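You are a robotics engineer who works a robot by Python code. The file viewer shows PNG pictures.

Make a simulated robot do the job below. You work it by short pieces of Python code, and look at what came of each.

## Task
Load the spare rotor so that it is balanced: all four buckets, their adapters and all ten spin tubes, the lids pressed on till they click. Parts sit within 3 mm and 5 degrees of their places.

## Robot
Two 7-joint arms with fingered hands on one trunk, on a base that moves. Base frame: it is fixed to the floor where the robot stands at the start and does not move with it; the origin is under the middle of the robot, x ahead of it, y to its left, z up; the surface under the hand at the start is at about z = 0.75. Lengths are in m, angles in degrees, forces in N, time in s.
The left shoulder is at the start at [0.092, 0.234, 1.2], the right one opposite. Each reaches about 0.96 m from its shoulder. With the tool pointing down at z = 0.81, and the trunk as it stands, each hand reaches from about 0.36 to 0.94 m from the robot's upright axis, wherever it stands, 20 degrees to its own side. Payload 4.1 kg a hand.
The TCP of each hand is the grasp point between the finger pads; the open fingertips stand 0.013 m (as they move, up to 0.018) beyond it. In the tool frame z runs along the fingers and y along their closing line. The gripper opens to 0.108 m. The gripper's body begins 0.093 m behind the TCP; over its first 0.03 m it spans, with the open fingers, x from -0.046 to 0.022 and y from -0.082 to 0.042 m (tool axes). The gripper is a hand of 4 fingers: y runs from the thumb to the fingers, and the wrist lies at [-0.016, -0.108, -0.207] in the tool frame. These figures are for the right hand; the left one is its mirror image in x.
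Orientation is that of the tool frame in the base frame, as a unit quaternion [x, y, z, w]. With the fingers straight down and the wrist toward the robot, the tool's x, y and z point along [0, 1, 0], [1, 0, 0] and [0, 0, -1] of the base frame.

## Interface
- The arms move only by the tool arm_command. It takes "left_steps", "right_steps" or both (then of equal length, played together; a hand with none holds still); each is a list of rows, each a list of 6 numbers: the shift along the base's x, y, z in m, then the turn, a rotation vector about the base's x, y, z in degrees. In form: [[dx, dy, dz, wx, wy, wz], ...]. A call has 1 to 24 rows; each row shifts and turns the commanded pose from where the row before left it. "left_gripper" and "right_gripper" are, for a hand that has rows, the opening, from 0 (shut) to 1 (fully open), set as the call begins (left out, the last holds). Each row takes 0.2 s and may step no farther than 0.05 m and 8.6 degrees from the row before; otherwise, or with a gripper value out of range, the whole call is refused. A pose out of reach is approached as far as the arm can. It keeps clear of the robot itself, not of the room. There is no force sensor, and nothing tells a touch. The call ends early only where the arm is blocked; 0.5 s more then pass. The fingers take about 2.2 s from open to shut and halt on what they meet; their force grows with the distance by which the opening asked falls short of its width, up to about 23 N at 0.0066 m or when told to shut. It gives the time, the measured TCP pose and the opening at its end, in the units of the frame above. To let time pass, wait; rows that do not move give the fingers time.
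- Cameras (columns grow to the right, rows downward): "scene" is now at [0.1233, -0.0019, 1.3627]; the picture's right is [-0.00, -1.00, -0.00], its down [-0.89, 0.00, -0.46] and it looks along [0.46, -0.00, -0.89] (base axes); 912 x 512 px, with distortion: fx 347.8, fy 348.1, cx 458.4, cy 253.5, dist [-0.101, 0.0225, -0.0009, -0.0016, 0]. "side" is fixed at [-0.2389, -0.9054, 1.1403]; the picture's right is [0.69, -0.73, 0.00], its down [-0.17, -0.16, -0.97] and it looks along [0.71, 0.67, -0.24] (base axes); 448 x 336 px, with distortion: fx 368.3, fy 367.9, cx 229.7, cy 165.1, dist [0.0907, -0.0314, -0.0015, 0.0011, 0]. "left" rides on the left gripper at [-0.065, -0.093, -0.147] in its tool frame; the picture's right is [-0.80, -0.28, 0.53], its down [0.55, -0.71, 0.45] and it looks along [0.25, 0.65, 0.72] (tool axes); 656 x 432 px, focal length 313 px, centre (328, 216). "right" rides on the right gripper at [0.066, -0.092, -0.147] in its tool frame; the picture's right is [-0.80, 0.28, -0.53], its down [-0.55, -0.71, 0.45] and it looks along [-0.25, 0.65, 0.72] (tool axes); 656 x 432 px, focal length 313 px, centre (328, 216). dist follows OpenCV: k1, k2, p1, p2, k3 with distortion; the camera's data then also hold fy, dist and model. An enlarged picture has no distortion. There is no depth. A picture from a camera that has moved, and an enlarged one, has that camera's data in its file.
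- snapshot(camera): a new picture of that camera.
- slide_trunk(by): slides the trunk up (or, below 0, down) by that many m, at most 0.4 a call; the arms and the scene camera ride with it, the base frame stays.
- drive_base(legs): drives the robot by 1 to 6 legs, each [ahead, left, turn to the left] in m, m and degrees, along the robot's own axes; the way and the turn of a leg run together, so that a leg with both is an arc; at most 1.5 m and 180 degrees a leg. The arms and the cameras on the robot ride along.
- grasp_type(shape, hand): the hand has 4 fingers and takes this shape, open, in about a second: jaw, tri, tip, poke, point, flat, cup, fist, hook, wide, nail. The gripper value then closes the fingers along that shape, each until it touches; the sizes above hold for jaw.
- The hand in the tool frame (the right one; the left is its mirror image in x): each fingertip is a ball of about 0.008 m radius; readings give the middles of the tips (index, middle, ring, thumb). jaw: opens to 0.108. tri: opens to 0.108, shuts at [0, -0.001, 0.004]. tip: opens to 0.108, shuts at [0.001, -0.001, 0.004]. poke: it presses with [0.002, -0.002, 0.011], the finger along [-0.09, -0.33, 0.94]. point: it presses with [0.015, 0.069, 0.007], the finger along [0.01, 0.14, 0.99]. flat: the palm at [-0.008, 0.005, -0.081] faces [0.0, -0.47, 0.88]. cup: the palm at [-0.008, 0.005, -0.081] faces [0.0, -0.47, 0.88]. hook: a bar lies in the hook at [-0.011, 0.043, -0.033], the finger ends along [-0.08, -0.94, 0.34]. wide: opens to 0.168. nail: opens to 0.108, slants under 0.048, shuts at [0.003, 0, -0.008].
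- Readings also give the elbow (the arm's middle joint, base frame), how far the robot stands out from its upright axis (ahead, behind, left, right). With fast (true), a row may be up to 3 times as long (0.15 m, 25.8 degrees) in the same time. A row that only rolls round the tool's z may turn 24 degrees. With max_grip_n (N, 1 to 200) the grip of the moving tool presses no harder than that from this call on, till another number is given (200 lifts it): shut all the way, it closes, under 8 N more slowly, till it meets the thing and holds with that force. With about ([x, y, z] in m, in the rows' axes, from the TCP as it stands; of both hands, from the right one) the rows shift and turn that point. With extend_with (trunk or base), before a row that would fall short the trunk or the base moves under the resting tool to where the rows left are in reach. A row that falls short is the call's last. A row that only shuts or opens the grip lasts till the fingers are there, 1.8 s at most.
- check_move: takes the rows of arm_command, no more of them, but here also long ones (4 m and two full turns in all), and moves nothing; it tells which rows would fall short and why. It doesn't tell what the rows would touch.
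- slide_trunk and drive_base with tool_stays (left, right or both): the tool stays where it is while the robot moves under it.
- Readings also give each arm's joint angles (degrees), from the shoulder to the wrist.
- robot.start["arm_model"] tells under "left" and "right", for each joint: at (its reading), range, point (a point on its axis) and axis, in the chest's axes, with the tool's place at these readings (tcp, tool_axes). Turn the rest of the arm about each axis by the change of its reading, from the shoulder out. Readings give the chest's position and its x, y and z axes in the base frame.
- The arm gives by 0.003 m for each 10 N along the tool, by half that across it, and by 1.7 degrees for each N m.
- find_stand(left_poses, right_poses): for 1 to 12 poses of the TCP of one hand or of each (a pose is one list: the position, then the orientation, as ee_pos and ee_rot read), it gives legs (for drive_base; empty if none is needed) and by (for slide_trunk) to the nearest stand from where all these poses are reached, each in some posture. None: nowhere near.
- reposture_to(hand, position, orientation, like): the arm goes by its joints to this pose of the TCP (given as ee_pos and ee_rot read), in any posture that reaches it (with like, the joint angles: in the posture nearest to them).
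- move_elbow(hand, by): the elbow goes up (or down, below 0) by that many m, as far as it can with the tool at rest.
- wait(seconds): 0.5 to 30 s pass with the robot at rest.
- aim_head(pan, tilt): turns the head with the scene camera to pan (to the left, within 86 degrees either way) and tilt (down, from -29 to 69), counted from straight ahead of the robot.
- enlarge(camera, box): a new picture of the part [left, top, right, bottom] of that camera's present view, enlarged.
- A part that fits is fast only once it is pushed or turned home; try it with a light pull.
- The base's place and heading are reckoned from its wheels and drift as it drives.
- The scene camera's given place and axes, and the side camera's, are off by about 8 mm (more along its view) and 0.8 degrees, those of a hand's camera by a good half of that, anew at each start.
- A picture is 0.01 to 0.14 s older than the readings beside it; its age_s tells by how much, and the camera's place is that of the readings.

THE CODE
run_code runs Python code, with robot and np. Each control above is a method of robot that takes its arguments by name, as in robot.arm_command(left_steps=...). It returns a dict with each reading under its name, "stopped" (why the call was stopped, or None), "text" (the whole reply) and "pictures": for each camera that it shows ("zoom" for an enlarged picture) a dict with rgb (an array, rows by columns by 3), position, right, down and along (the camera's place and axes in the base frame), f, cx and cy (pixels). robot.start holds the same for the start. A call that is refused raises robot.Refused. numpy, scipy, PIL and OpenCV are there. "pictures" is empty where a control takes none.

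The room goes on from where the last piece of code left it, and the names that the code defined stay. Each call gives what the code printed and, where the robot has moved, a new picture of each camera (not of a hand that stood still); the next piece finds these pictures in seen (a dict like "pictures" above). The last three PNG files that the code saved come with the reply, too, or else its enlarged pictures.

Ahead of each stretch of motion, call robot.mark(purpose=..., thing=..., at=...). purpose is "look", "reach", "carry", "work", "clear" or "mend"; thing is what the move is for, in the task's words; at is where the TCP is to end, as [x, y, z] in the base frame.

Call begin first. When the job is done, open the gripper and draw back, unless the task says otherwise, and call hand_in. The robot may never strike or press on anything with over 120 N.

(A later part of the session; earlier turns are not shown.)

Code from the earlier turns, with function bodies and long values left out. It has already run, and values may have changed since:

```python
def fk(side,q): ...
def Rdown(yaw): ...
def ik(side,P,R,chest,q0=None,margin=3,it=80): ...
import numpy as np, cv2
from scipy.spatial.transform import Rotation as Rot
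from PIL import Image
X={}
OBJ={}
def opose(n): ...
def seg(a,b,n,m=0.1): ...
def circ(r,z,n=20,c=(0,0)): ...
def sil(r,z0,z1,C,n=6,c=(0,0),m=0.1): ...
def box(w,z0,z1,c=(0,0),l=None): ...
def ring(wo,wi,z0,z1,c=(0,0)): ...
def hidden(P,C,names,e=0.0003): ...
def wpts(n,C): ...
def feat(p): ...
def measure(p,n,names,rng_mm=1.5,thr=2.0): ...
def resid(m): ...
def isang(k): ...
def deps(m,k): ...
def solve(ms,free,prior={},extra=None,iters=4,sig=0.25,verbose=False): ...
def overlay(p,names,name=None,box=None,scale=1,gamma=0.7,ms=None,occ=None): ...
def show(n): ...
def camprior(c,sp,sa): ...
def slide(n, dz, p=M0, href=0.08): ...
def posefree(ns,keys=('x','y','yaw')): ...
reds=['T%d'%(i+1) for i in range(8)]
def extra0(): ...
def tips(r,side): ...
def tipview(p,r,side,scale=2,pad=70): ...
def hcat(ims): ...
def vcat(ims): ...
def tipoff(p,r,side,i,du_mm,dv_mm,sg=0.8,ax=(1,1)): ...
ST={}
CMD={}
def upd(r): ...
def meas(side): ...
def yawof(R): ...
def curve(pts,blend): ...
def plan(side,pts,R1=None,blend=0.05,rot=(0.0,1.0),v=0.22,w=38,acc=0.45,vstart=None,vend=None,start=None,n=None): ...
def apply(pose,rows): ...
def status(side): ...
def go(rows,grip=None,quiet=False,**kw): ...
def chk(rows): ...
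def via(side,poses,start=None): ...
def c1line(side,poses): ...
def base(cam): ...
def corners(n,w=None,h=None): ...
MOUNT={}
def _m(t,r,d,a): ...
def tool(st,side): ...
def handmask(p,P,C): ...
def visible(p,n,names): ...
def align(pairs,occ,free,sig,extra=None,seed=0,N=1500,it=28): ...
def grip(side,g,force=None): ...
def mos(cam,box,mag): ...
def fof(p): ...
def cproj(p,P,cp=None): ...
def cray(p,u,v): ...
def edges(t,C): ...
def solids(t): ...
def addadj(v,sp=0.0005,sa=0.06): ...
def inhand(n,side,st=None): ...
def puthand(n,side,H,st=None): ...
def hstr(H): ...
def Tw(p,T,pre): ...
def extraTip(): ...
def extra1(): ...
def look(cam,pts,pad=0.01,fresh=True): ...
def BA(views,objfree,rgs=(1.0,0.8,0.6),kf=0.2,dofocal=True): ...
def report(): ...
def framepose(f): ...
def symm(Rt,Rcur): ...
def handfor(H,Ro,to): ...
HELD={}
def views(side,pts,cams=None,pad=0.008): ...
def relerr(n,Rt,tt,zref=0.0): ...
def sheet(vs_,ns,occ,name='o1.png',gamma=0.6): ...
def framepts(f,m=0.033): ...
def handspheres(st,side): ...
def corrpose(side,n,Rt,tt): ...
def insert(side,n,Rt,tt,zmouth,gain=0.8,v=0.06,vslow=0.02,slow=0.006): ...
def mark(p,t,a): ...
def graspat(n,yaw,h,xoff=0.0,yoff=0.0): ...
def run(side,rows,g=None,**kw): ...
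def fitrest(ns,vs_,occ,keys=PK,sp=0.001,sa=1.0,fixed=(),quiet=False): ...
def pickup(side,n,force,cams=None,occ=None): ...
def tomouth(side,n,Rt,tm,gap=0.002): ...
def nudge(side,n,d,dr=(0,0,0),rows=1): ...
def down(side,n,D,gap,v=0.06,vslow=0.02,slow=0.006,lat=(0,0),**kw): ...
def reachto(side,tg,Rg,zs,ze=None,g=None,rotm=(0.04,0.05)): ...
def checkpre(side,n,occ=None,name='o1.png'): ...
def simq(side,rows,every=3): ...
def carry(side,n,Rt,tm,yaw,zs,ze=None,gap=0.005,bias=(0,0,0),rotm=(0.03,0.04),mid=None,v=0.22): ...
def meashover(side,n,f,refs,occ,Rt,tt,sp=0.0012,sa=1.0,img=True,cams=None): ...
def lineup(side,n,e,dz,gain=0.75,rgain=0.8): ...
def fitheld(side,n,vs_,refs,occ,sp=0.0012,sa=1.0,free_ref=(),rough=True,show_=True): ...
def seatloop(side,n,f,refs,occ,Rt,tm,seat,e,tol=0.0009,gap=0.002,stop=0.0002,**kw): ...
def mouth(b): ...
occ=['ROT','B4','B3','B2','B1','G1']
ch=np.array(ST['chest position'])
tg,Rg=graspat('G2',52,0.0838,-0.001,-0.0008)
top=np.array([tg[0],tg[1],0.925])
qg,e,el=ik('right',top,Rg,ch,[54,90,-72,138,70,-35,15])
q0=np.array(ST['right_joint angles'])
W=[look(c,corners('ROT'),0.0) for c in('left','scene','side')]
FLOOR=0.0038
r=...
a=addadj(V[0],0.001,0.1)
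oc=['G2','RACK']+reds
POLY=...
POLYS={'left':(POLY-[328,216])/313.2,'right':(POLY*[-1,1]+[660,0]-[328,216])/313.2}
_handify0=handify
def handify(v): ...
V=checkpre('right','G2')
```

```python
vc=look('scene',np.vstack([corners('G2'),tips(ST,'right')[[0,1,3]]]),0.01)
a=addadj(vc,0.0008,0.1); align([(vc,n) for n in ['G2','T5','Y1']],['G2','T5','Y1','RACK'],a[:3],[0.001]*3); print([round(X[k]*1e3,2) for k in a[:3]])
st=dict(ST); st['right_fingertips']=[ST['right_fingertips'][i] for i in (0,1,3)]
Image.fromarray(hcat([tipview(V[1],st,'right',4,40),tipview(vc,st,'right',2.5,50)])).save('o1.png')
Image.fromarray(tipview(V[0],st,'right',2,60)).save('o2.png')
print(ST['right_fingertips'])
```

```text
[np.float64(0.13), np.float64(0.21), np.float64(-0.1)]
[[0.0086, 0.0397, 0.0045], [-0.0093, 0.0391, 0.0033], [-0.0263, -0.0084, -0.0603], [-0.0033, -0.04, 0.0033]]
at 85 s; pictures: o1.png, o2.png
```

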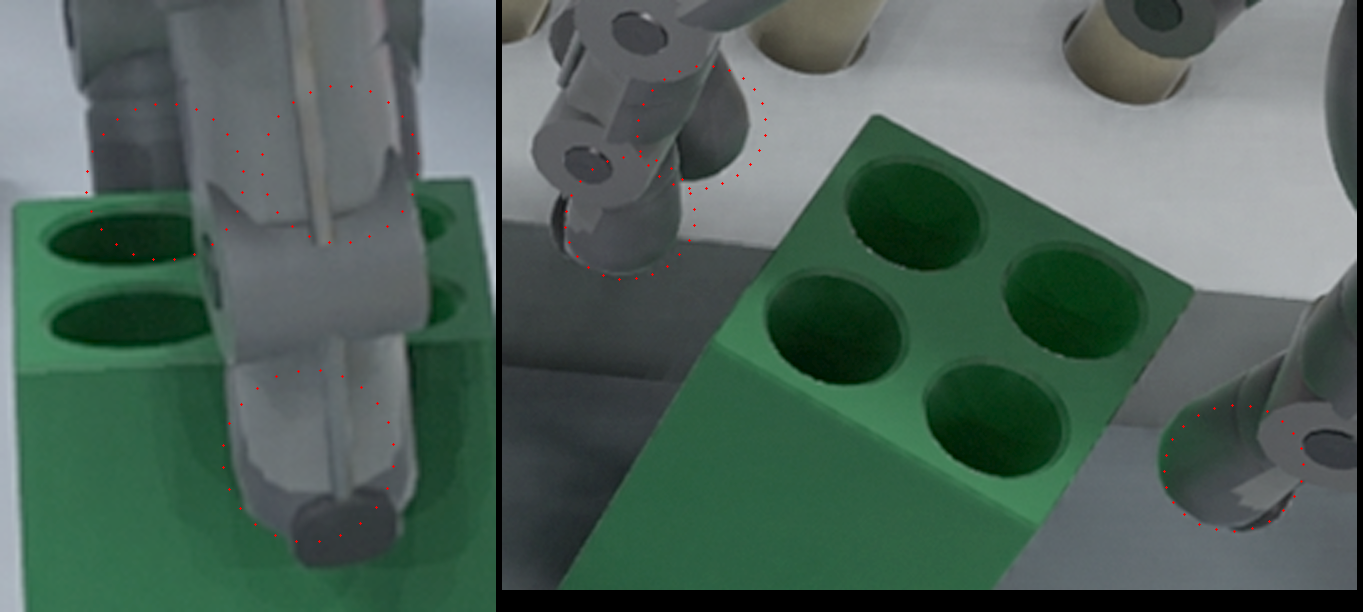

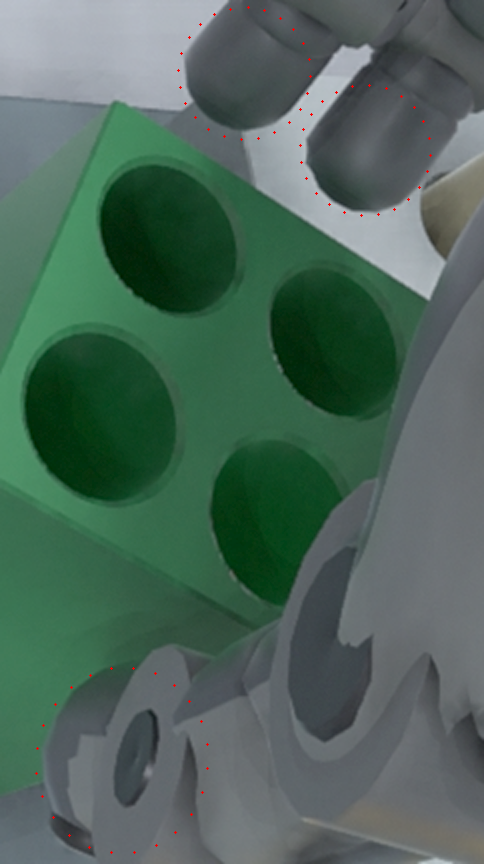

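```python
go({'right':np.array([[-0.0006,0.0004,-0.0008,0,0,0]])},quiet=True)
V=pickup('right','G2',15)
Rb,tm,seat=mouth('B4')
mark('carry','green adapter into the right bucket',seat+[0,0,0.084])
H=HELD['right']; ph,Rh=handfor(H,symm(Rb,Rdown(82)@H[0]),tm+[0,0,0.005]); p0=CMD['right'][0]
rows=plan('right',[[p0[0],p0[1],0.905],[ph[0],ph[1]-0.06,0.965],[ph[0],ph[1],0.965],ph],Rh,blend=[(0.04,0.05),(0.05,0.03),(0.03,0.018)],rot=('m',0.02,0.06),vend=(0.05,0.01),vstart=(0.1,0.01),v=0.2)
simq('right',rows,2)
run('right',rows); puthand('G2','right',H)
occ=['ROT','B4','B3','B2','B1','G1','G2']
V,e=meashover('right','G2','right',occ[:6],occ,Rb,tm,cams=['right','left','scene','side'])
```

```text
t 87.3 open 0.0401 [[0.0084, 0.0272, 0.0037], [-0.0095, 0.0267, 0.0046], [-0.0266, -0.0087, -0.0651], [-0.003, -0.0304, 0.0029]] [ 0.2831 -0.2752  0.8412]
n 86 median |r| mm 0.031 inl 1.0
origin in tool [ 0.  -0.6 84.1] mm, axis tilt (tool x,y) [-0.    0.27] deg, yaw 0.16
0 [ 0.2811 -0.2737  0.8507] [ 41.  86. -70. 135.  55. -32.  20.] 0.0
2 [ 0.2862 -0.2533  0.9095] [ 53.  88. -70. 138.  73. -36.   8.] 0.0
4 [ 0.3033 -0.1858  0.9431] [ 63.  78. -69. 134.  87. -43.  -3.] 0.0
6 [ 0.316  -0.1129  0.9647] [ 70.  68. -69. 130.  92. -48.  -7.] 0.0
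8 [ 0.3161 -0.0753  0.9483] [ 70.  62. -71. 129.  85. -48.  -0.] 0.0
9 [ 0.3161 -0.0752  0.9406] [ 69.  61. -72. 129.  84. -48.  -0.] 0.0001
right t 89.8 pos [ 0.3152 -0.0745  0.9402] yaw 81.7 err mm [-0.9  0.7 -0.4] deg [-0.14  0.15  0.03] open 0.0391 q [69.8, 62.3, -71.6, 130.4, 82.8, -47.8, 1.3] elbow [0.1729, -0.4968, 1.1826] chest [-0.1921, 0.0014, 1.1805]
right: G2 n84/92 0.05  ROT n75/77 0.17  B4 n91/96 0.15  B3 n11/11 0.40  B2 n56/56 0.19  adj [ 0.68  0.22  0.87 -0.03 -0.13  0.07]
left: G2 n37/39 0.21  ROT n144/144 0.29  B4 n93/94 0.13  B3 n44/44 0.10  B2 n118/119 0.18  B1 n114/118 0.23  G1 n82/83 0.07  adj [ 0.77  1.11 -0.37  0.07  0.16 -0.  ]
scene: G2 n105/105 0.07  ROT n129/131 0.21  B4 n101/102 0.17  B3 n62/62 0.13  B2 n41/47 0.08  B1 n106/119 0.11  G1 n29/29 0.06  adj [ 0.26  0.06 -0.11 -0.01 -0.    0.01]
side: G2 n88/94 0.20  ROT n82/89 0.21  B4 n87/94 0.26  B3 n63/66 0.28  B2 n50/51 0.33  B1 n65/65 0.32  G1 n82/83 0.16  
sd {'x': 0.09, 'y': 0.11, 'z': 0.07, 'rx': 0.09, 'ry': 0.08, 'yaw': 0.13}
offset from target (base axes) mm [0.37 0.21 5.58] turn deg [-0.34 -0.23  0.07]
origin in tool [-1.5 -0.7 83.1] mm, axis tilt (tool x,y) [0.4  0.41] deg, yaw 0.21
at 90 s; pictures: scene, right, side
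```

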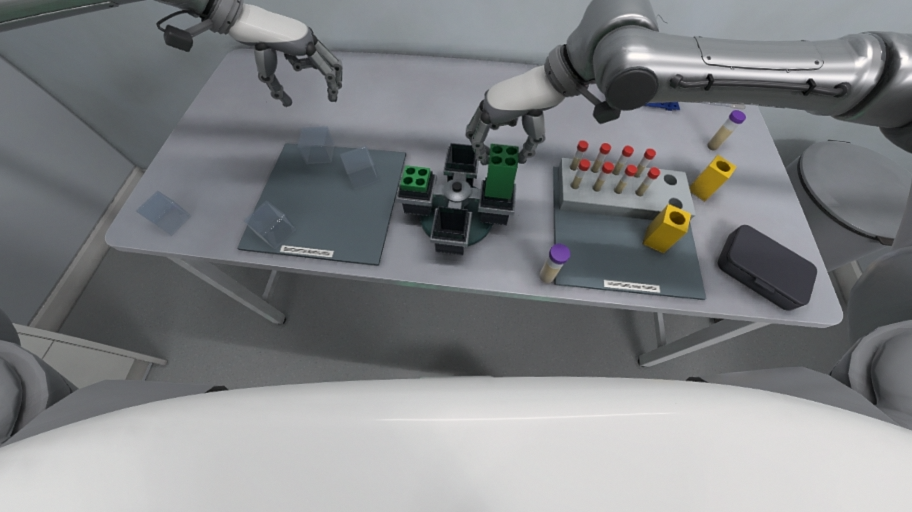

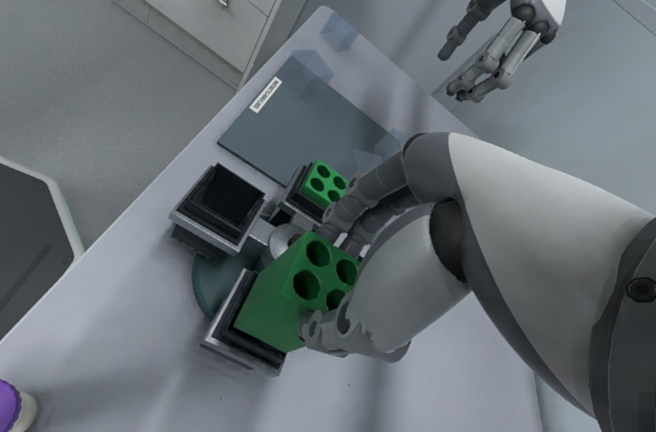

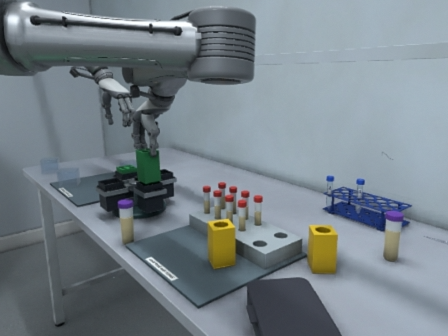

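```python
def sheet(vs_,ns,occ,name='o1.png',gamma=0.6):
    nh=sum(v['cam'] in MOUNT for v in vs_)
    ims=[overlay(v,ns,scale=(640 if nh==1 else 500)/v['rgb'].shape[0] if v['cam'] in MOUNT else 460/v['rgb'].shape[0],gamma=gamma,occ=occ) for v in vs_]
    rows=[[i for i,v in zip(ims,vs_) if (v['cam'] in MOUNT)==b] for b in (True,False)]
    Image.fromarray(vcat([hcat(r) for r in rows if r])).save(name)
C4=['right','left','scene','side']
down('right','G2',opose('G2')[1][2]-seat[2]-0.0008,e[0][2])
V,e=meashover('right','G2','right',occ[:6],occ,Rb,seat,0.0008,0.5,cams=C4)
```

```text
right t 92.5 pos [ 0.3148 -0.0739  0.8646] yaw 81.7 err mm [-1.3  1.3  1.5] deg [-0.15  0.03  0.03] open 0.0392 q [62.0, 58.6, -75.4, 127.0, 72.6, -44.3, 0.2] elbow [0.1709, -0.4951, 1.1294] chest [-0.1925, 0.0014, 1.1806]
[[0.0099, 0.027, 0.0052], [-0.0095, 0.0267, 0.0046], [-0.0262, -0.004, -0.0707], [-0.0025, -0.0303, 0.0033]]
right: G2 n49/52 0.07  ROT n40/44 0.11  B4 n72/78 0.14  B2 n10/10 0.08  adj [ 0.6  -0.52 -0.82 -0.02 -0.05 -0.01]
left: G2 n14/17 0.10  ROT n88/90 0.28  B4 n81/89 0.19  B3 n3/3 0.15  B2 n68/68 0.08  B1 n43/46 0.07  G1 n13/13 0.08  adj [ 0.47  0.59 -0.48  0.11  0.1  -0.01]
scene: G2 n70/71 0.05  ROT n109/111 0.20  B4 n81/83 0.18  B3 n60/60 0.14  B2 n99/107 0.11  B1 n50/58 0.13  G1 n25/25 0.08  adj [ 0.82  0.08 -0.53  0.01  0.02 -0.  ]
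side: G2 n49/52 0.21  ROT n78/84 0.24  B4 n98/106 0.26  B3 n58/64 0.27  B2 n44/49 0.34  B1 n65/65 0.28  G1 n72/73 0.13  
sd {'x': 0.32, 'y': 0.34, 'z': 0.09, 'rx': 0.23, 'ry': 0.22, 'yaw': 0.17}
offset from target (base axes) mm [ 0.12 -0.31  0.81] turn deg [-0.47 -0.46 -0.16]
origin in tool [-1.7 -1.8 85. ] mm, axis tilt (tool x,y) [0.53 0.51] deg, yaw -0.02
at 93 s; pictures: scene, right, side, o1.png
```

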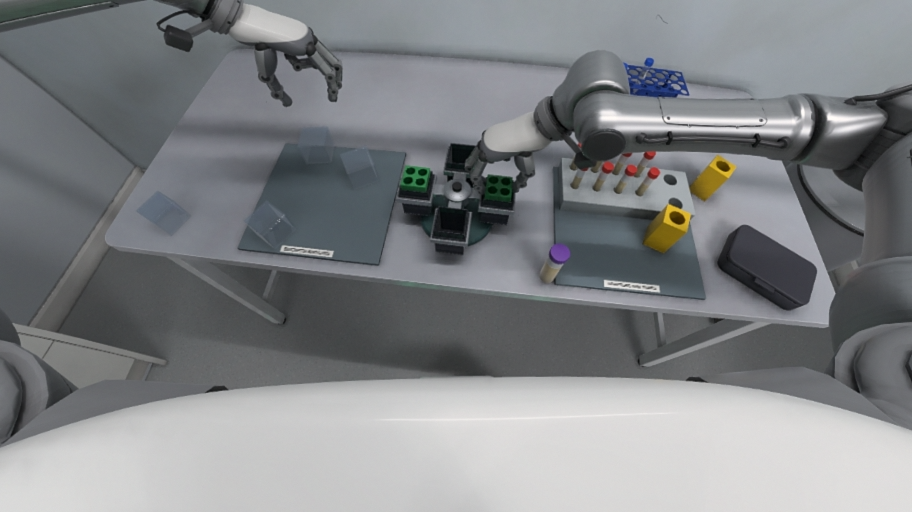

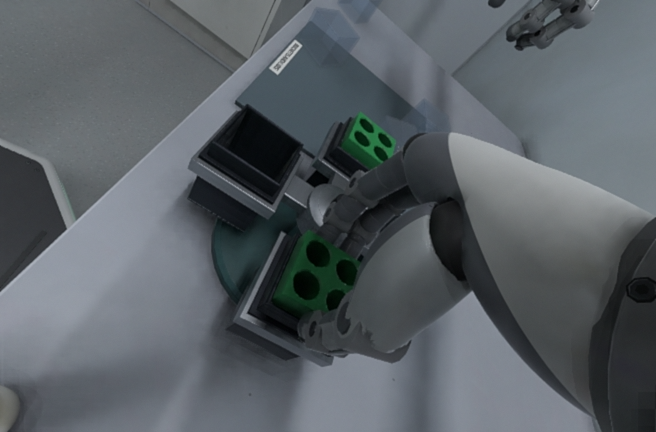

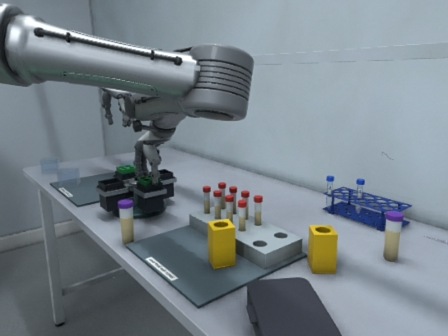

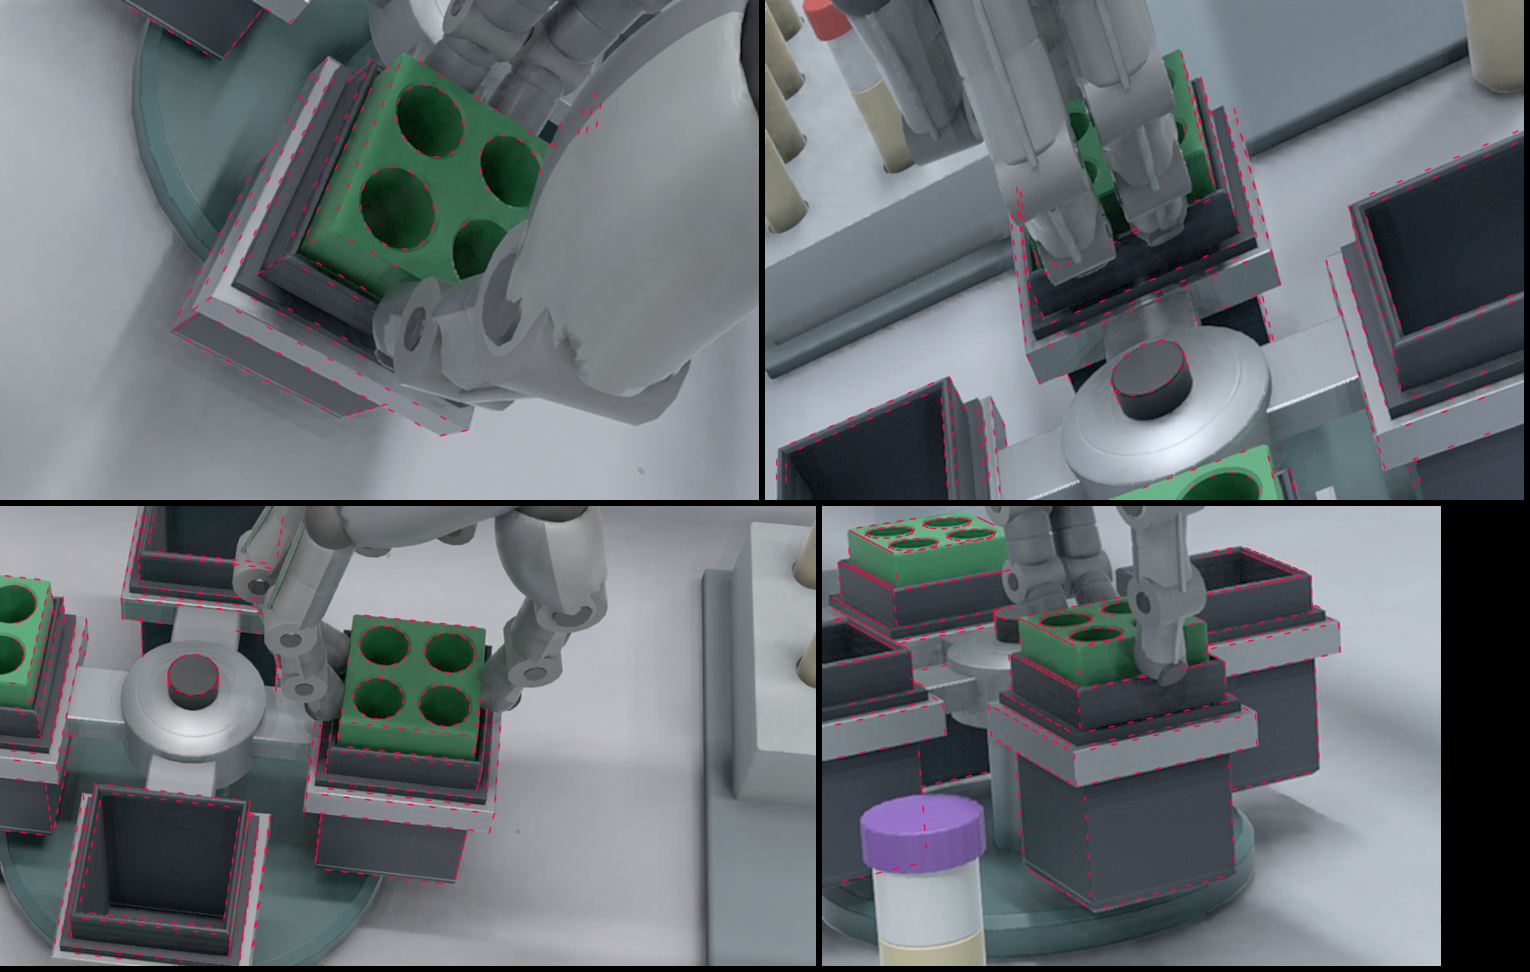

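```python
mark('clear','green adapter in the right bucket',CMD['right'][0]+[0,0,0.05])
grip('right',0.062/0.108)
tg,Rg=graspat('Y1',62.1,0.0832,-0.001,-0.0008)
mark('reach','yellow adapter (on the mat)',tg)
reachto('right',tg,Rg,0.91,0.905)
V=checkpre('right','Y1')
def refit(ns,cams=('left','scene','side'),keys=('x','y','z','yaw'),img='o2.png'):
    W=[look(c,corners('ROT'),0.0) for c in cams]
    fitrest(ns,W,occ,keys=keys,fixed=[n for n in occ if n not in ns])
    if img: Image.fromarray(hcat([overlay(w,occ,scale=480/w['rgb'].shape[0]) for w in W[:2]])).save(img)
    return W
X['G2.rx']=X['G2.ry']=0.; X['G2.z']=X['B4.z']+FLOOR; X['G2.x'],X['G2.y']=X['B4.x'],X['B4.y']
W=refit(['G2','B4','G1','B3']); relerr('G2',*mouth('B4')[::2]); relerr('G1',*mouth('B3')[::2])
```

```text
t 93.9 open 0.0619 [[0.0093, 0.037, 0.0046], [-0.0098, 0.0388, 0.004], [-0.0264, -0.0071, -0.0612], [-0.0046, -0.039, 0.003]] [ 0.315  -0.0752  0.8619]
right t 97.1 pos [ 0.2618 -0.41    0.8424] yaw 62.2 err mm [ 0.  -2.2  1.4] deg [ 0.22 -0.06  0.13] open 0.0623 q [46.8, 99.1, -74.4, 123.0, 115.2, -28.3, -47.8] elbow [-0.0388, -0.6106, 1.2506] chest [-0.1934, 0.0001, 1.1824]
adj [ 1.42 -0.38  0.18]
true in-hand origin in tool [ 1.4  0.5 84.8] mm, axis tilt (tool x,y) [0.05 0.22] deg, yaw -0.18
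n 2335 median |r| mm 0.181 inl 0.75
G2 x=0.3163 y=-0.0756 z=0.7788 rx=0.00 ry=0.00 yaw=-7.63
B4 x=0.3164 y=-0.0758 z=0.7751 rx=0.00 ry=0.00 yaw=-8.23
G1 x=0.3384 y=0.0765 z=0.7787 rx=0.00 ry=0.00 yaw=-98.56
B3 x=0.3388 y=0.0766 z=0.7746 rx=0.00 ry=0.00 yaw=-8.00
offset from target (base axes) mm [-0.1   0.12 -0.06] turn deg [0.  0.  0.6]
offset from target (base axes) mm [-0.39 -0.14  0.31] turn deg [ 0.    0.   -0.56]
at 97 s; pictures: scene, right, side, o1.png, o2.png
```

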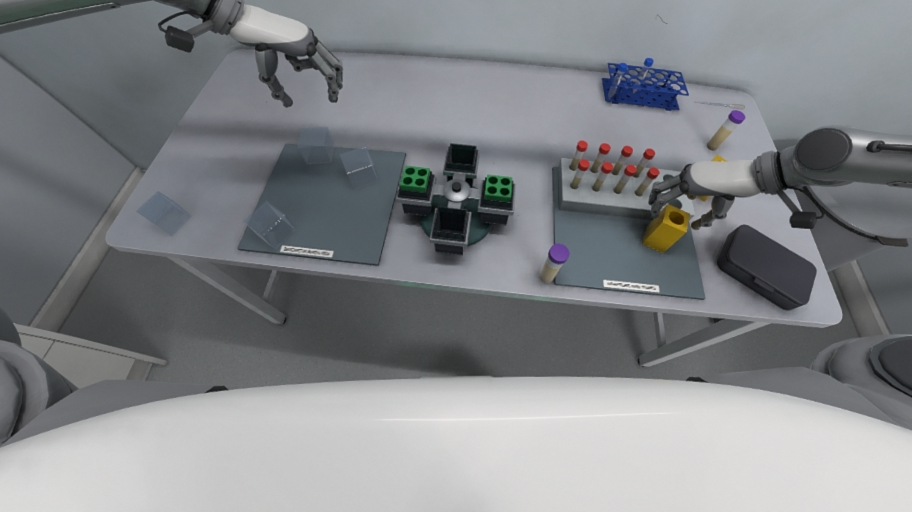

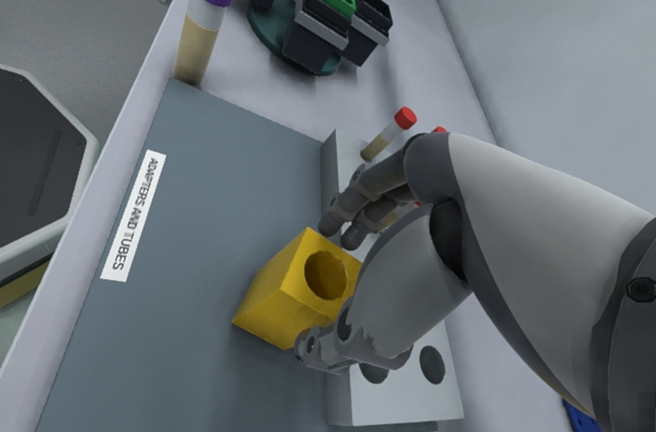

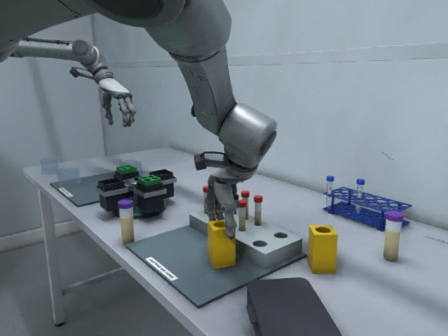

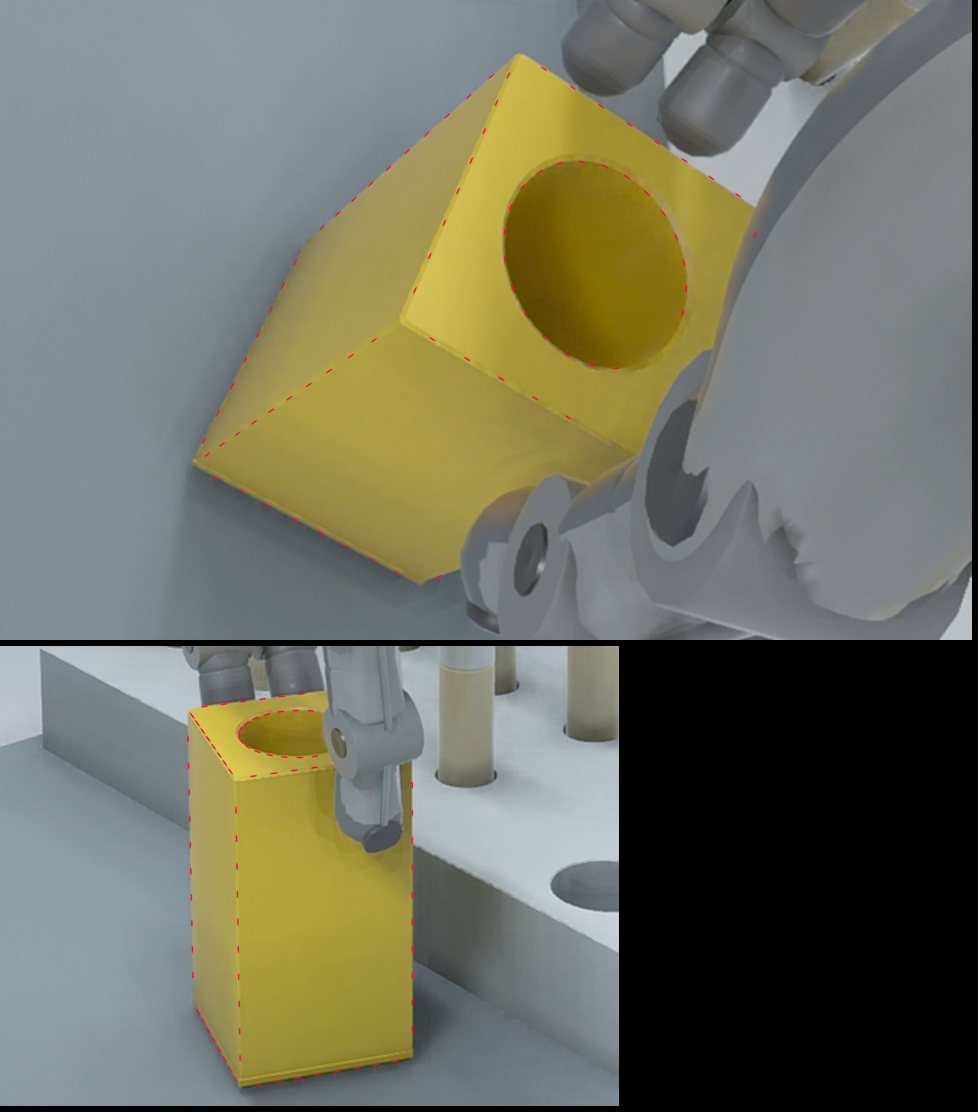

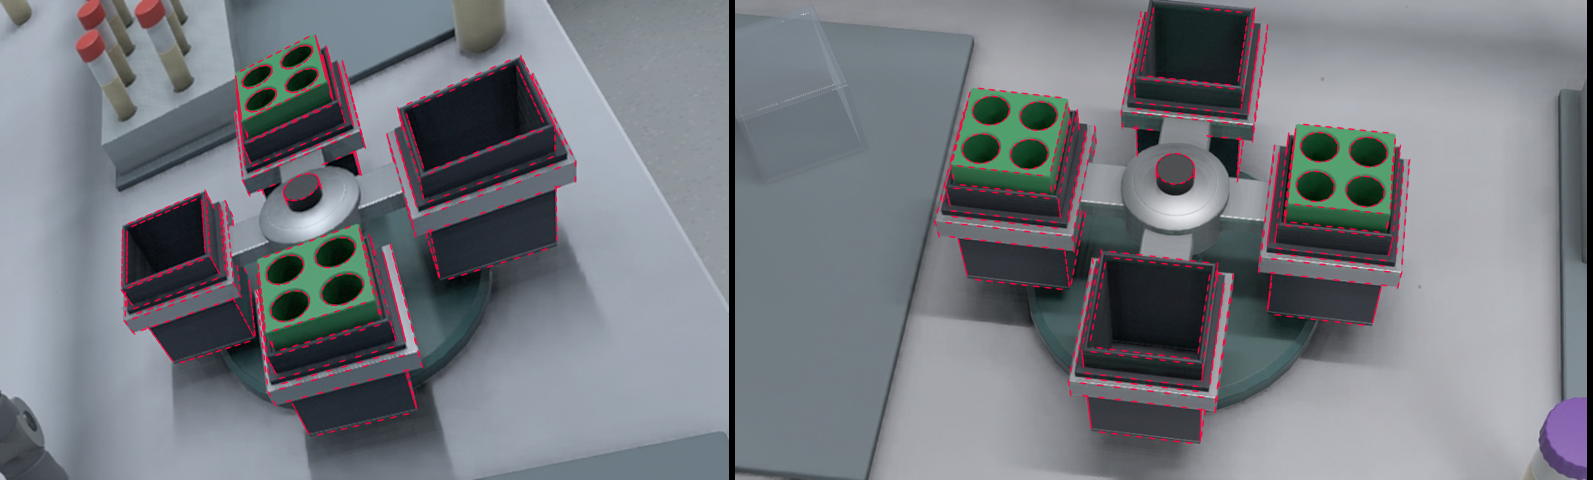

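```python
def trim(side,n,V,want,gain=0.7,thr=0.0012):
    v=V[0]; d=np.array([X[v['adj']+'.'+k] for k in 'xyz']); p,R=meas(side); t=opose(n)[1]
    err=R@(R.T@(t-p-d)-np.array(want))
    if np.abs(err).max()>thr: go({side:np.array([np.r_[err*gain,0,0,0]])},quiet=True); print('trim',(err*gain*1e3).round(1))
trim('right','Y1',V,[-0.0005,-0.0008,0.0838])
V=pickup('right','Y1',15)
Rb,tm,seat=mouth('B2')
mark('carry','yellow adapter into the near bucket',seat+[0,0,0.084])
H=HELD['right']; ph,Rh=handfor(H,symm(Rb,Rdown(82)@H[0]),tm+[0,0,0.005]); p0=CMD['right'][0]
rows=plan('right',[[p0[0],p0[1],0.93],[0.305,-0.17,0.97],[ph[0],ph[1],0.968],ph],Rh,blend=[(0.05,0.06),(0.12,0.09),(0.05,0.02)],rot=('m',0.02,0.25),vend=(0.05,0.01),vstart=(0.1,0.01),v=0.22)
simq('right',rows,2)
run('right',rows); puthand('Y1','right',H)
occ=['ROT','B4','B3','B2','B1','G1','G2','Y1']
V,e=meashover('right','Y1','near',occ[:7],occ,Rb,tm,cams=C4)
```

```text
trim [-0.8  1.4 -0.7]
t 99.1 open 0.0413 [[0.0099, 0.0269, 0.0037], [-0.0112, 0.0274, 0.0038], [-0.0271, -0.0069, -0.0615], [-0.0033, -0.0318, 0.0031]] [ 0.261  -0.4077  0.8407]
n 72 median |r| mm 0.043 inl 1.0
origin in tool [-0.5 -1.2 83.2] mm, axis tilt (tool x,y) [0.14 0.01] deg, yaw -0.13
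0 [ 0.261  -0.4063  0.851 ] [ 48.  99. -74. 123. 114. -29. -46.] 0.0001
2 [ 0.2633 -0.3942  0.9172] [ 53. 102. -69. 126. 121. -38. -47.] 0.0
4 [ 0.2777 -0.3167  0.9452] [ 59.  95. -67. 130. 114. -43. -37.] 0.0
6 [ 0.2909 -0.2332  0.9584] [ 64.  85. -67. 132. 107. -47. -27.] 0.0
8 [ 0.2915 -0.1482  0.9672] [ 69.  74. -69. 134.  95. -47. -10.] 0.0
10 [ 0.2735 -0.0647  0.9688] [ 72.  63. -72. 137.  81. -48.   8.] 0.0
12 [0.2524 0.0056 0.9605] [ 73.  52. -74. 137.  70. -52.  22.] 0.0
14 [0.2503 0.0126 0.9398] [ 71.  50. -75. 136.  65. -52.  23.] 0.0001
right t 103.3 pos [0.2492 0.014  0.9411] yaw 82.1 err mm [-1.1  1.4  1.3] deg [-0.02  0.09  0.08] open 0.0406 q [70.8, 50.7, -74.1, 137.5, 65.4, -53.4, 23.8] elbow [0.2169, -0.4381, 1.1493] chest [-0.1923, 0.0018, 1.1792]
right: Y1 n70/73 0.05  ROT n53/57 0.06  B2 n94/96 0.12  B1 n9/9 0.26  adj [ 0.3  -0.4  -0.18 -0.01 -0.08 -0.  ]
left: Y1 n40/40 0.17  ROT n183/185 0.25  B4 n99/99 0.28  B3 n104/103 0.18  B2 n108/109 0.20  B1 n120/135 0.28  G1 n84/84 0.10  G2 n84/86 0.20  adj [ 0.52  1.41 -0.77  0.01  0.09 -0.01]
scene: Y1 n86/86 0.06  ROT n128/128 0.24  B4 n114/115 0.11  B3 n63/64 0.17  B2 n99/100 0.09  B1 n10/10 0.17  G1 n33/37 0.09  G2 n92/92 0.06  adj [ 0.96  0.34 -0.34 -0.01  0.03 -0.02]
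side: Y1 n76/79 0.12  ROT n83/88 0.25  B4 n49/56 0.16  B3 n43/43 0.28  B2 n94/95 0.32  B1 n12/13 0.26  G1 n67/67 0.14  G2 n58/58 0.21  
sd {'x': 0.08, 'y': 0.09, 'z': 0.08, 'rx': 0.08, 'ry': 0.08, 'yaw': 0.12}
offset from target (base axes) mm [1.04 0.8  6.07] turn deg [-0.31 -0.95  0.54]
origin in tool [-2.9 -1.4 83.4] mm, axis tilt (tool x,y) [1.22 0.16] deg, yaw 0.33
at 103 s; pictures: scene, right, side, o1.png
```

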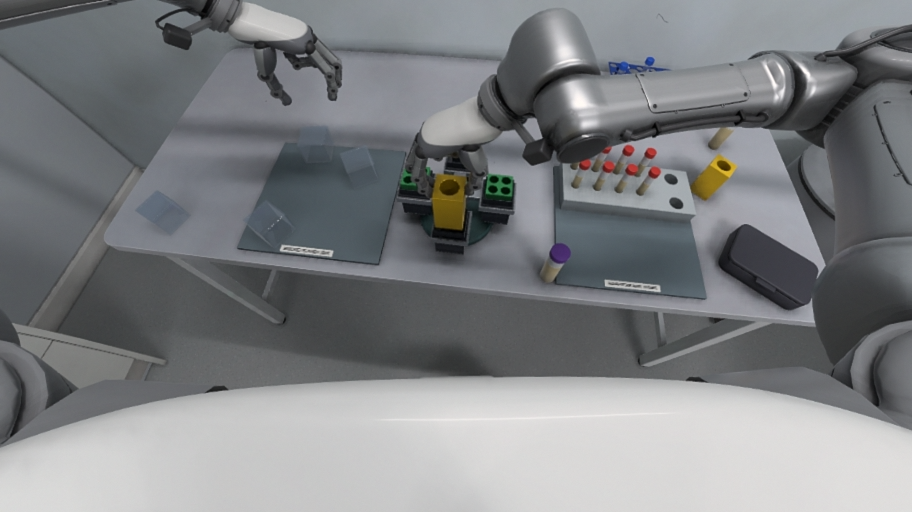

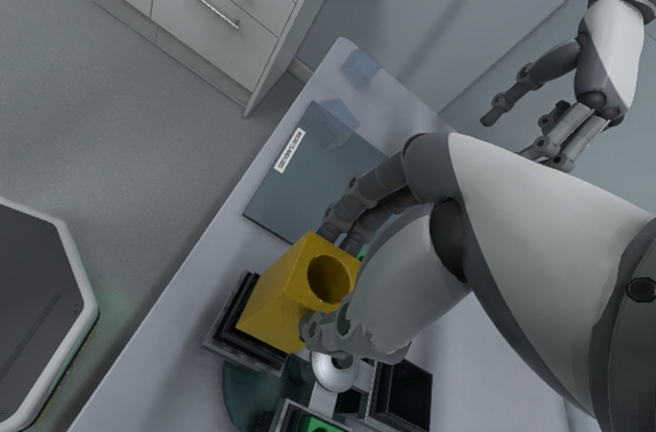

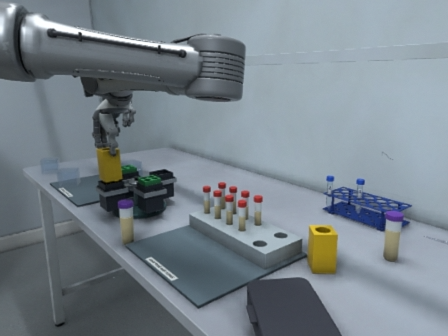

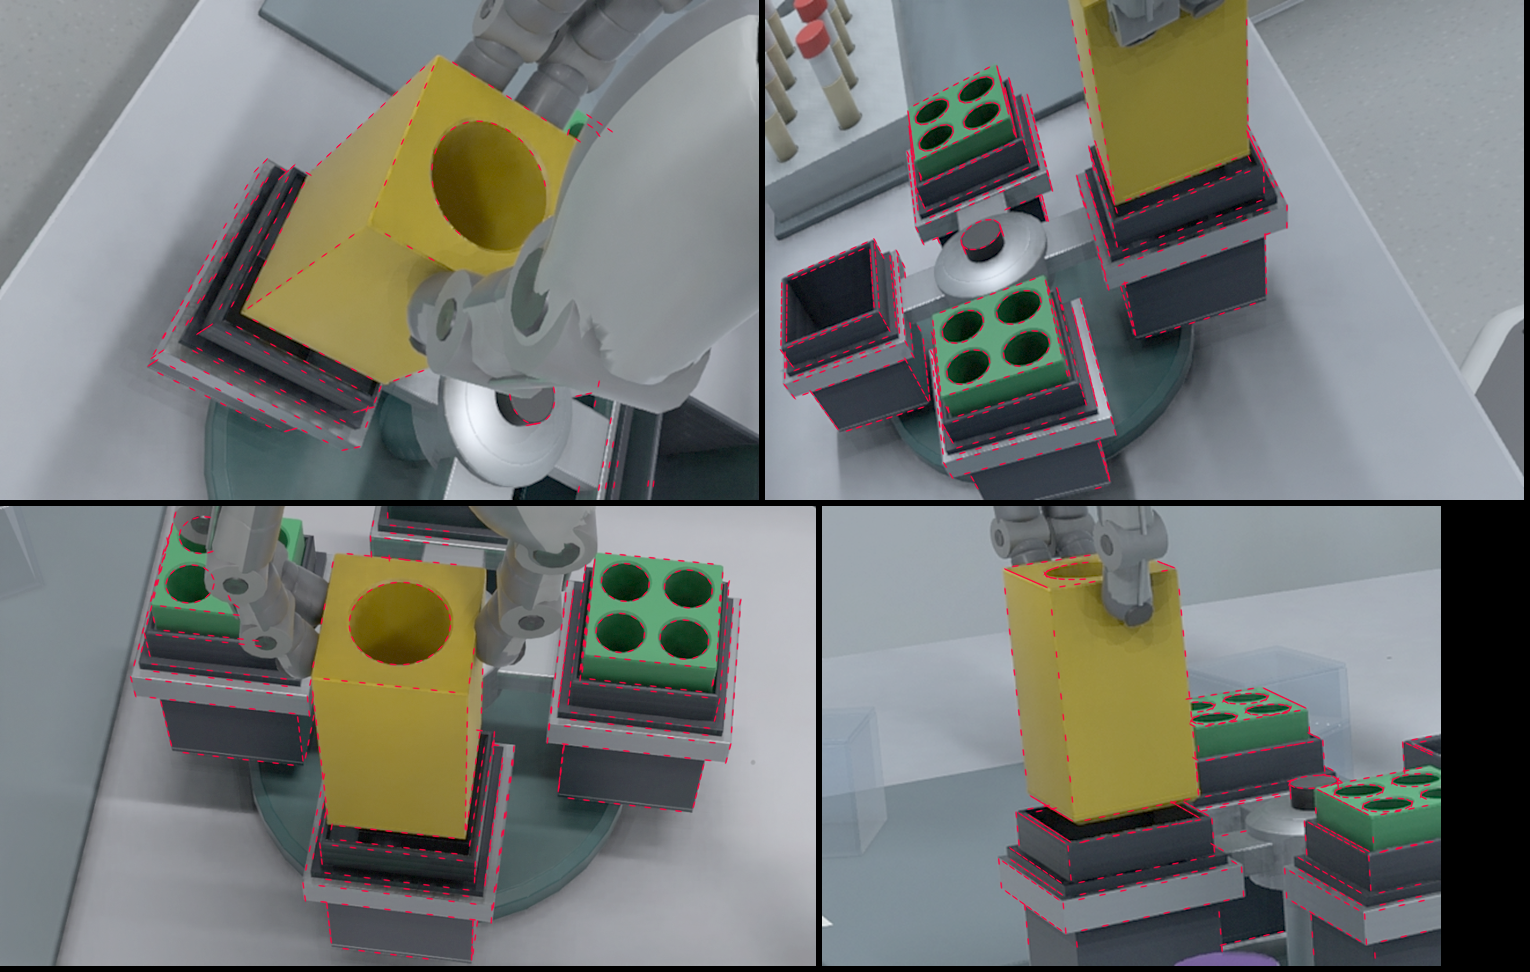

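```python
def seatloop(side,n,f,refs,occ,Rt,tm,seat,e,tol=0.0009,gap=0.002,stop=0.0002,cams=None,**kw):
    for it in range(3):
        if np.abs(e[0][:2]).max()<tol*(0.65 if it==0 else 1) and np.abs(e[1][:2]).max()<0.9 and (OBJ[n] in('red','purple') or abs(e[1][2])<0.8): break
        lineup(side,n,e,max(0,e[0][2]-gap),gain=0.75 if it==0 else 0.7)
        V,e=meashover(side,n,f,refs,occ,Rt,tm,0.0008,0.5,img=False,cams=cams)
    else:
        if np.abs(e[0][:2]).max()>tol*1.2: sheet(V,occ,occ); print('NOT lined up'); return V,e
    down(side,n,opose(n)[1][2]-seat[2]-stop,e[0][2],**kw)
    return meashover(side,n,f,refs,occ,Rt,seat,0.0008,0.5,cams=cams)
V,e=seatloop('right','Y1','near',occ[:7],occ,Rb,tm,seat,e,tol=0.0009,stop=0.0008,cams=C4)
```

```text
right t 104.2 pos [0.2502 0.0128 0.9358] yaw 81.5 err mm [-0.5  1.1  0. ] deg [-0.23 -0.1  -0.06] open 0.0406 q [70.3, 50.7, -74.3, 137.2, 65.2, -53.2, 23.9] elbow [0.2155, -0.442, 1.1485] chest [-0.1923, 0.0018, 1.1792]
dq [-0.5  0.  -0.2 -0.3 -0.2  0.2  0.1]
right: Y1 n67/74 0.06  ROT n49/51 0.07  B2 n93/96 0.12  adj [-0.24 -0.55  0.07 -0.08 -0.1   0.01]
left: Y1 n44/44 0.18  ROT n178/179 0.26  B4 n99/99 0.25  B3 n99/99 0.17  B2 n109/110 0.26  B1 n102/110 0.27  G1 n84/84 0.10  G2 n85/86 0.19  adj [ 0.59  1.33 -0.86  0.01  0.1  -0.01]
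scene: Y1 n86/86 0.08  ROT n122/126 0.24  B4 n113/115 0.11  B3 n64/66 0.18  B2 n101/102 0.11  B1 n12/12 0.19  G1 n31/34 0.05  G2 n90/92 0.06  adj [ 1.13  0.64 -0.67 -0.02  0.03 -0.03]
side: Y1 n73/78 0.13  ROT n80/86 0.26  B4 n48/54 0.13  B3 n39/39 0.26  B2 n83/85 0.29  B1 n7/7 0.13  G1 n64/64 0.16  G2 n52/52 0.20  
sd {'x': 0.08, 'y': 0.09, 'z': 0.07, 'rx': 0.08, 'ry': 0.08, 'yaw': 0.12}
offset from target (base axes) mm [ 0.75 -0.83  1.  ] turn deg [-0.34 -0.41  0.1 ]
origin in tool [-2.5 -2.  83.2] mm, axis tilt (tool x,y) [1.26 0.21] deg, yaw 0.47
right t 106.5 pos [0.2508 0.0109 0.8644] yaw 81.5 err mm [ 0.1 -0.8  1.5] deg [-0.11  0.01 -0.07] open 0.0403 q [62.3, 47.9, -78.5, 133.3, 55.8, -50.9, 21.3] elbow [0.2048, -0.4366, 1.0919] chest [-0.1926, 0.0021, 1.1792]
[[0.0104, 0.0272, 0.0053], [-0.01, 0.0269, 0.0055], [-0.0269, -0.0054, -0.0706], [-0.0017, -0.0305, 0.0028]]
right: Y1 n35/38 0.05  ROT n36/41 0.21  B2 n69/80 0.25  adj [-0.05 -0.    0.88  0.03 -0.02  0.03]
left: Y1 n13/15 0.06  ROT n93/96 0.25  B4 n69/71 0.12  B3 n21/21 0.29  B2 n96/102 0.18  G1 n50/50 0.09  G2 n56/56 0.15  adj [ 0.03  1.83  0.5   0.21  0.03 -0.07]
scene: Y1 n47/50 0.07  ROT n67/76 0.20  B4 n68/76 0.17  B3 n36/42 0.24  B2 n83/83 0.27  G1 n3/4 0.37  G2 n45/47 0.10  adj [-0.22  0.75  0.86  0.05  0.01 -0.1 ]
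side: Y1 n32/37 0.08  ROT n82/86 0.25  B4 n62/67 0.12  B3 n43/44 0.26  B2 n101/107 0.42  B1 n4/4 0.16  G1 n65/66 0.15  G2 n47/47 0.17  
sd {'x': 0.4, 'y': 0.35, 'z': 0.09, 'rx': 0.23, 'ry': 0.27, 'yaw': 0.27}
offset from target (base axes) mm [-0.14 -0.92  2.34] turn deg [-0.05  0.74  0.09]
origin in tool [-0.9 -0.5 83.1] mm, axis tilt (tool x,y) [0.2  0.21] deg, yaw 0.46
at 107 s; pictures: scene, right, side, o1.png
```

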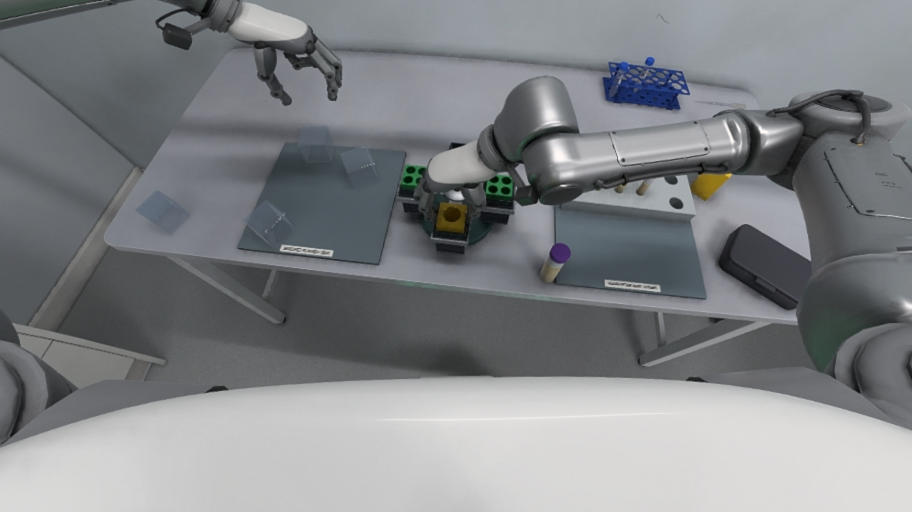

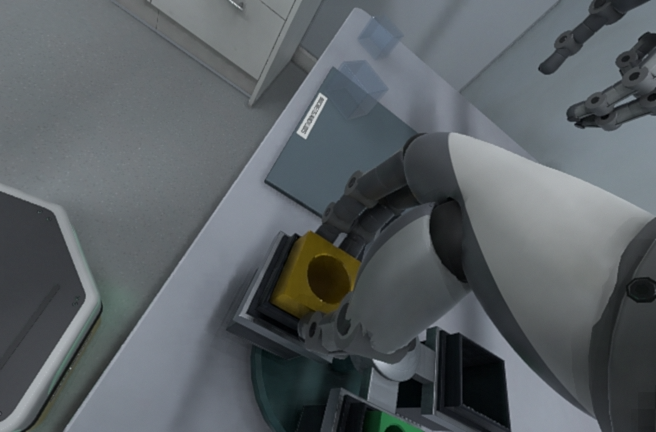

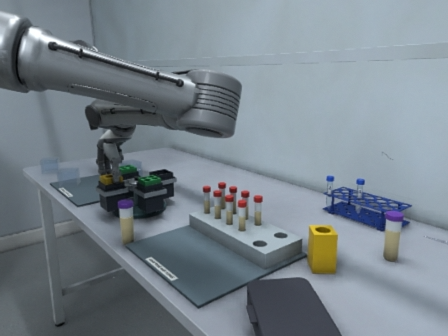

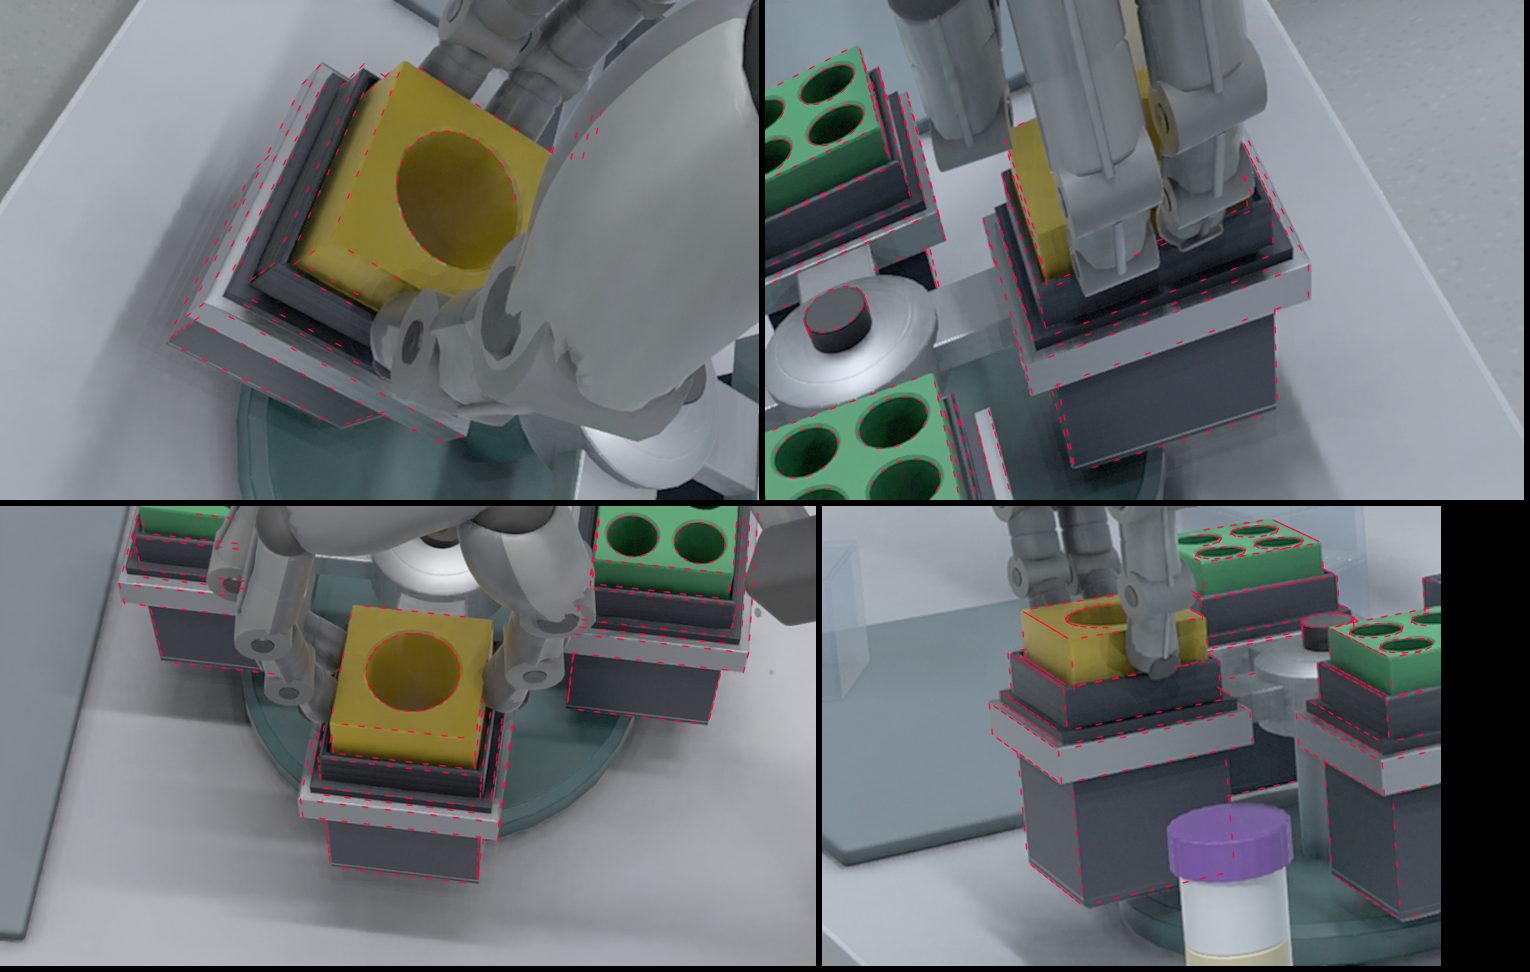

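```python
mark('clear','yellow adapter in the near bucket',CMD['right'][0]+[0,0,0.05])
grip('right',0.062/0.108)
tg,Rg=graspat('Y2',44.5,0.0832,-0.001,-0.0008); tg+=[-0.0005,0.001,-0.0003]
mark('reach','yellow adapter (on the table)',tg)
reachto('right',tg,Rg,0.915,0.905,rotm=(0.15,0.05))
V=checkpre('right','Y2')
X['Y1.rx']=X['Y1.ry']=0.; X['Y1.z']=X['B2.z']+FLOOR; X['Y1.x'],X['Y1.y']=X['B2.x'],X['B2.y']
W=refit(['Y1','B2','B1','ROT']); relerr('Y1',*mouth('B2')[::2])
```

```text
t 108.1 open 0.0622 [[0.0104, 0.0381, 0.0049], [-0.0094, 0.0378, 0.0036], [-0.027, -0.0081, -0.0592], [-0.0037, -0.0396, 0.0037]] [0.251  0.0111 0.8661]
right t 113.1 pos [ 0.397  -0.5635  0.8339] yaw 44.8 err mm [-0.7 -1.9  1.4] deg [0.04 0.11 0.32] open 0.0617 q [47.7, 86.0, -66.8, 81.8, 129.0, -43.3, -57.9] elbow [0.0247, -0.5943, 1.1891] chest [-0.193, -0.0015, 1.181]
adj [0.44 0.86 0.61]
true in-hand origin in tool [-1.7 -0.2 84.9] mm, axis tilt (tool x,y) [ 0.11 -0.04] deg, yaw -0.35
n 2442 median |r| mm 0.173 inl 0.76
Y1 x=0.2510 y=0.0101 z=0.7787 rx=0.00 ry=0.00 yaw=-7.94
B2 x=0.2507 y=0.0104 z=0.7751 rx=0.00 ry=0.00 yaw=-98.10
B1 x=0.4031 y=-0.0100 z=0.7752 rx=0.00 ry=0.00 yaw=-8.00
ROT x=0.3273 y=0.0002 z=0.7496 rx=0.00 ry=0.00 yaw=-8.02
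offset from target (base axes) mm [ 0.33 -0.36 -0.17] turn deg [0.   0.   0.15]
at 113 s; pictures: scene, right, side, o1.png, o2.png
```

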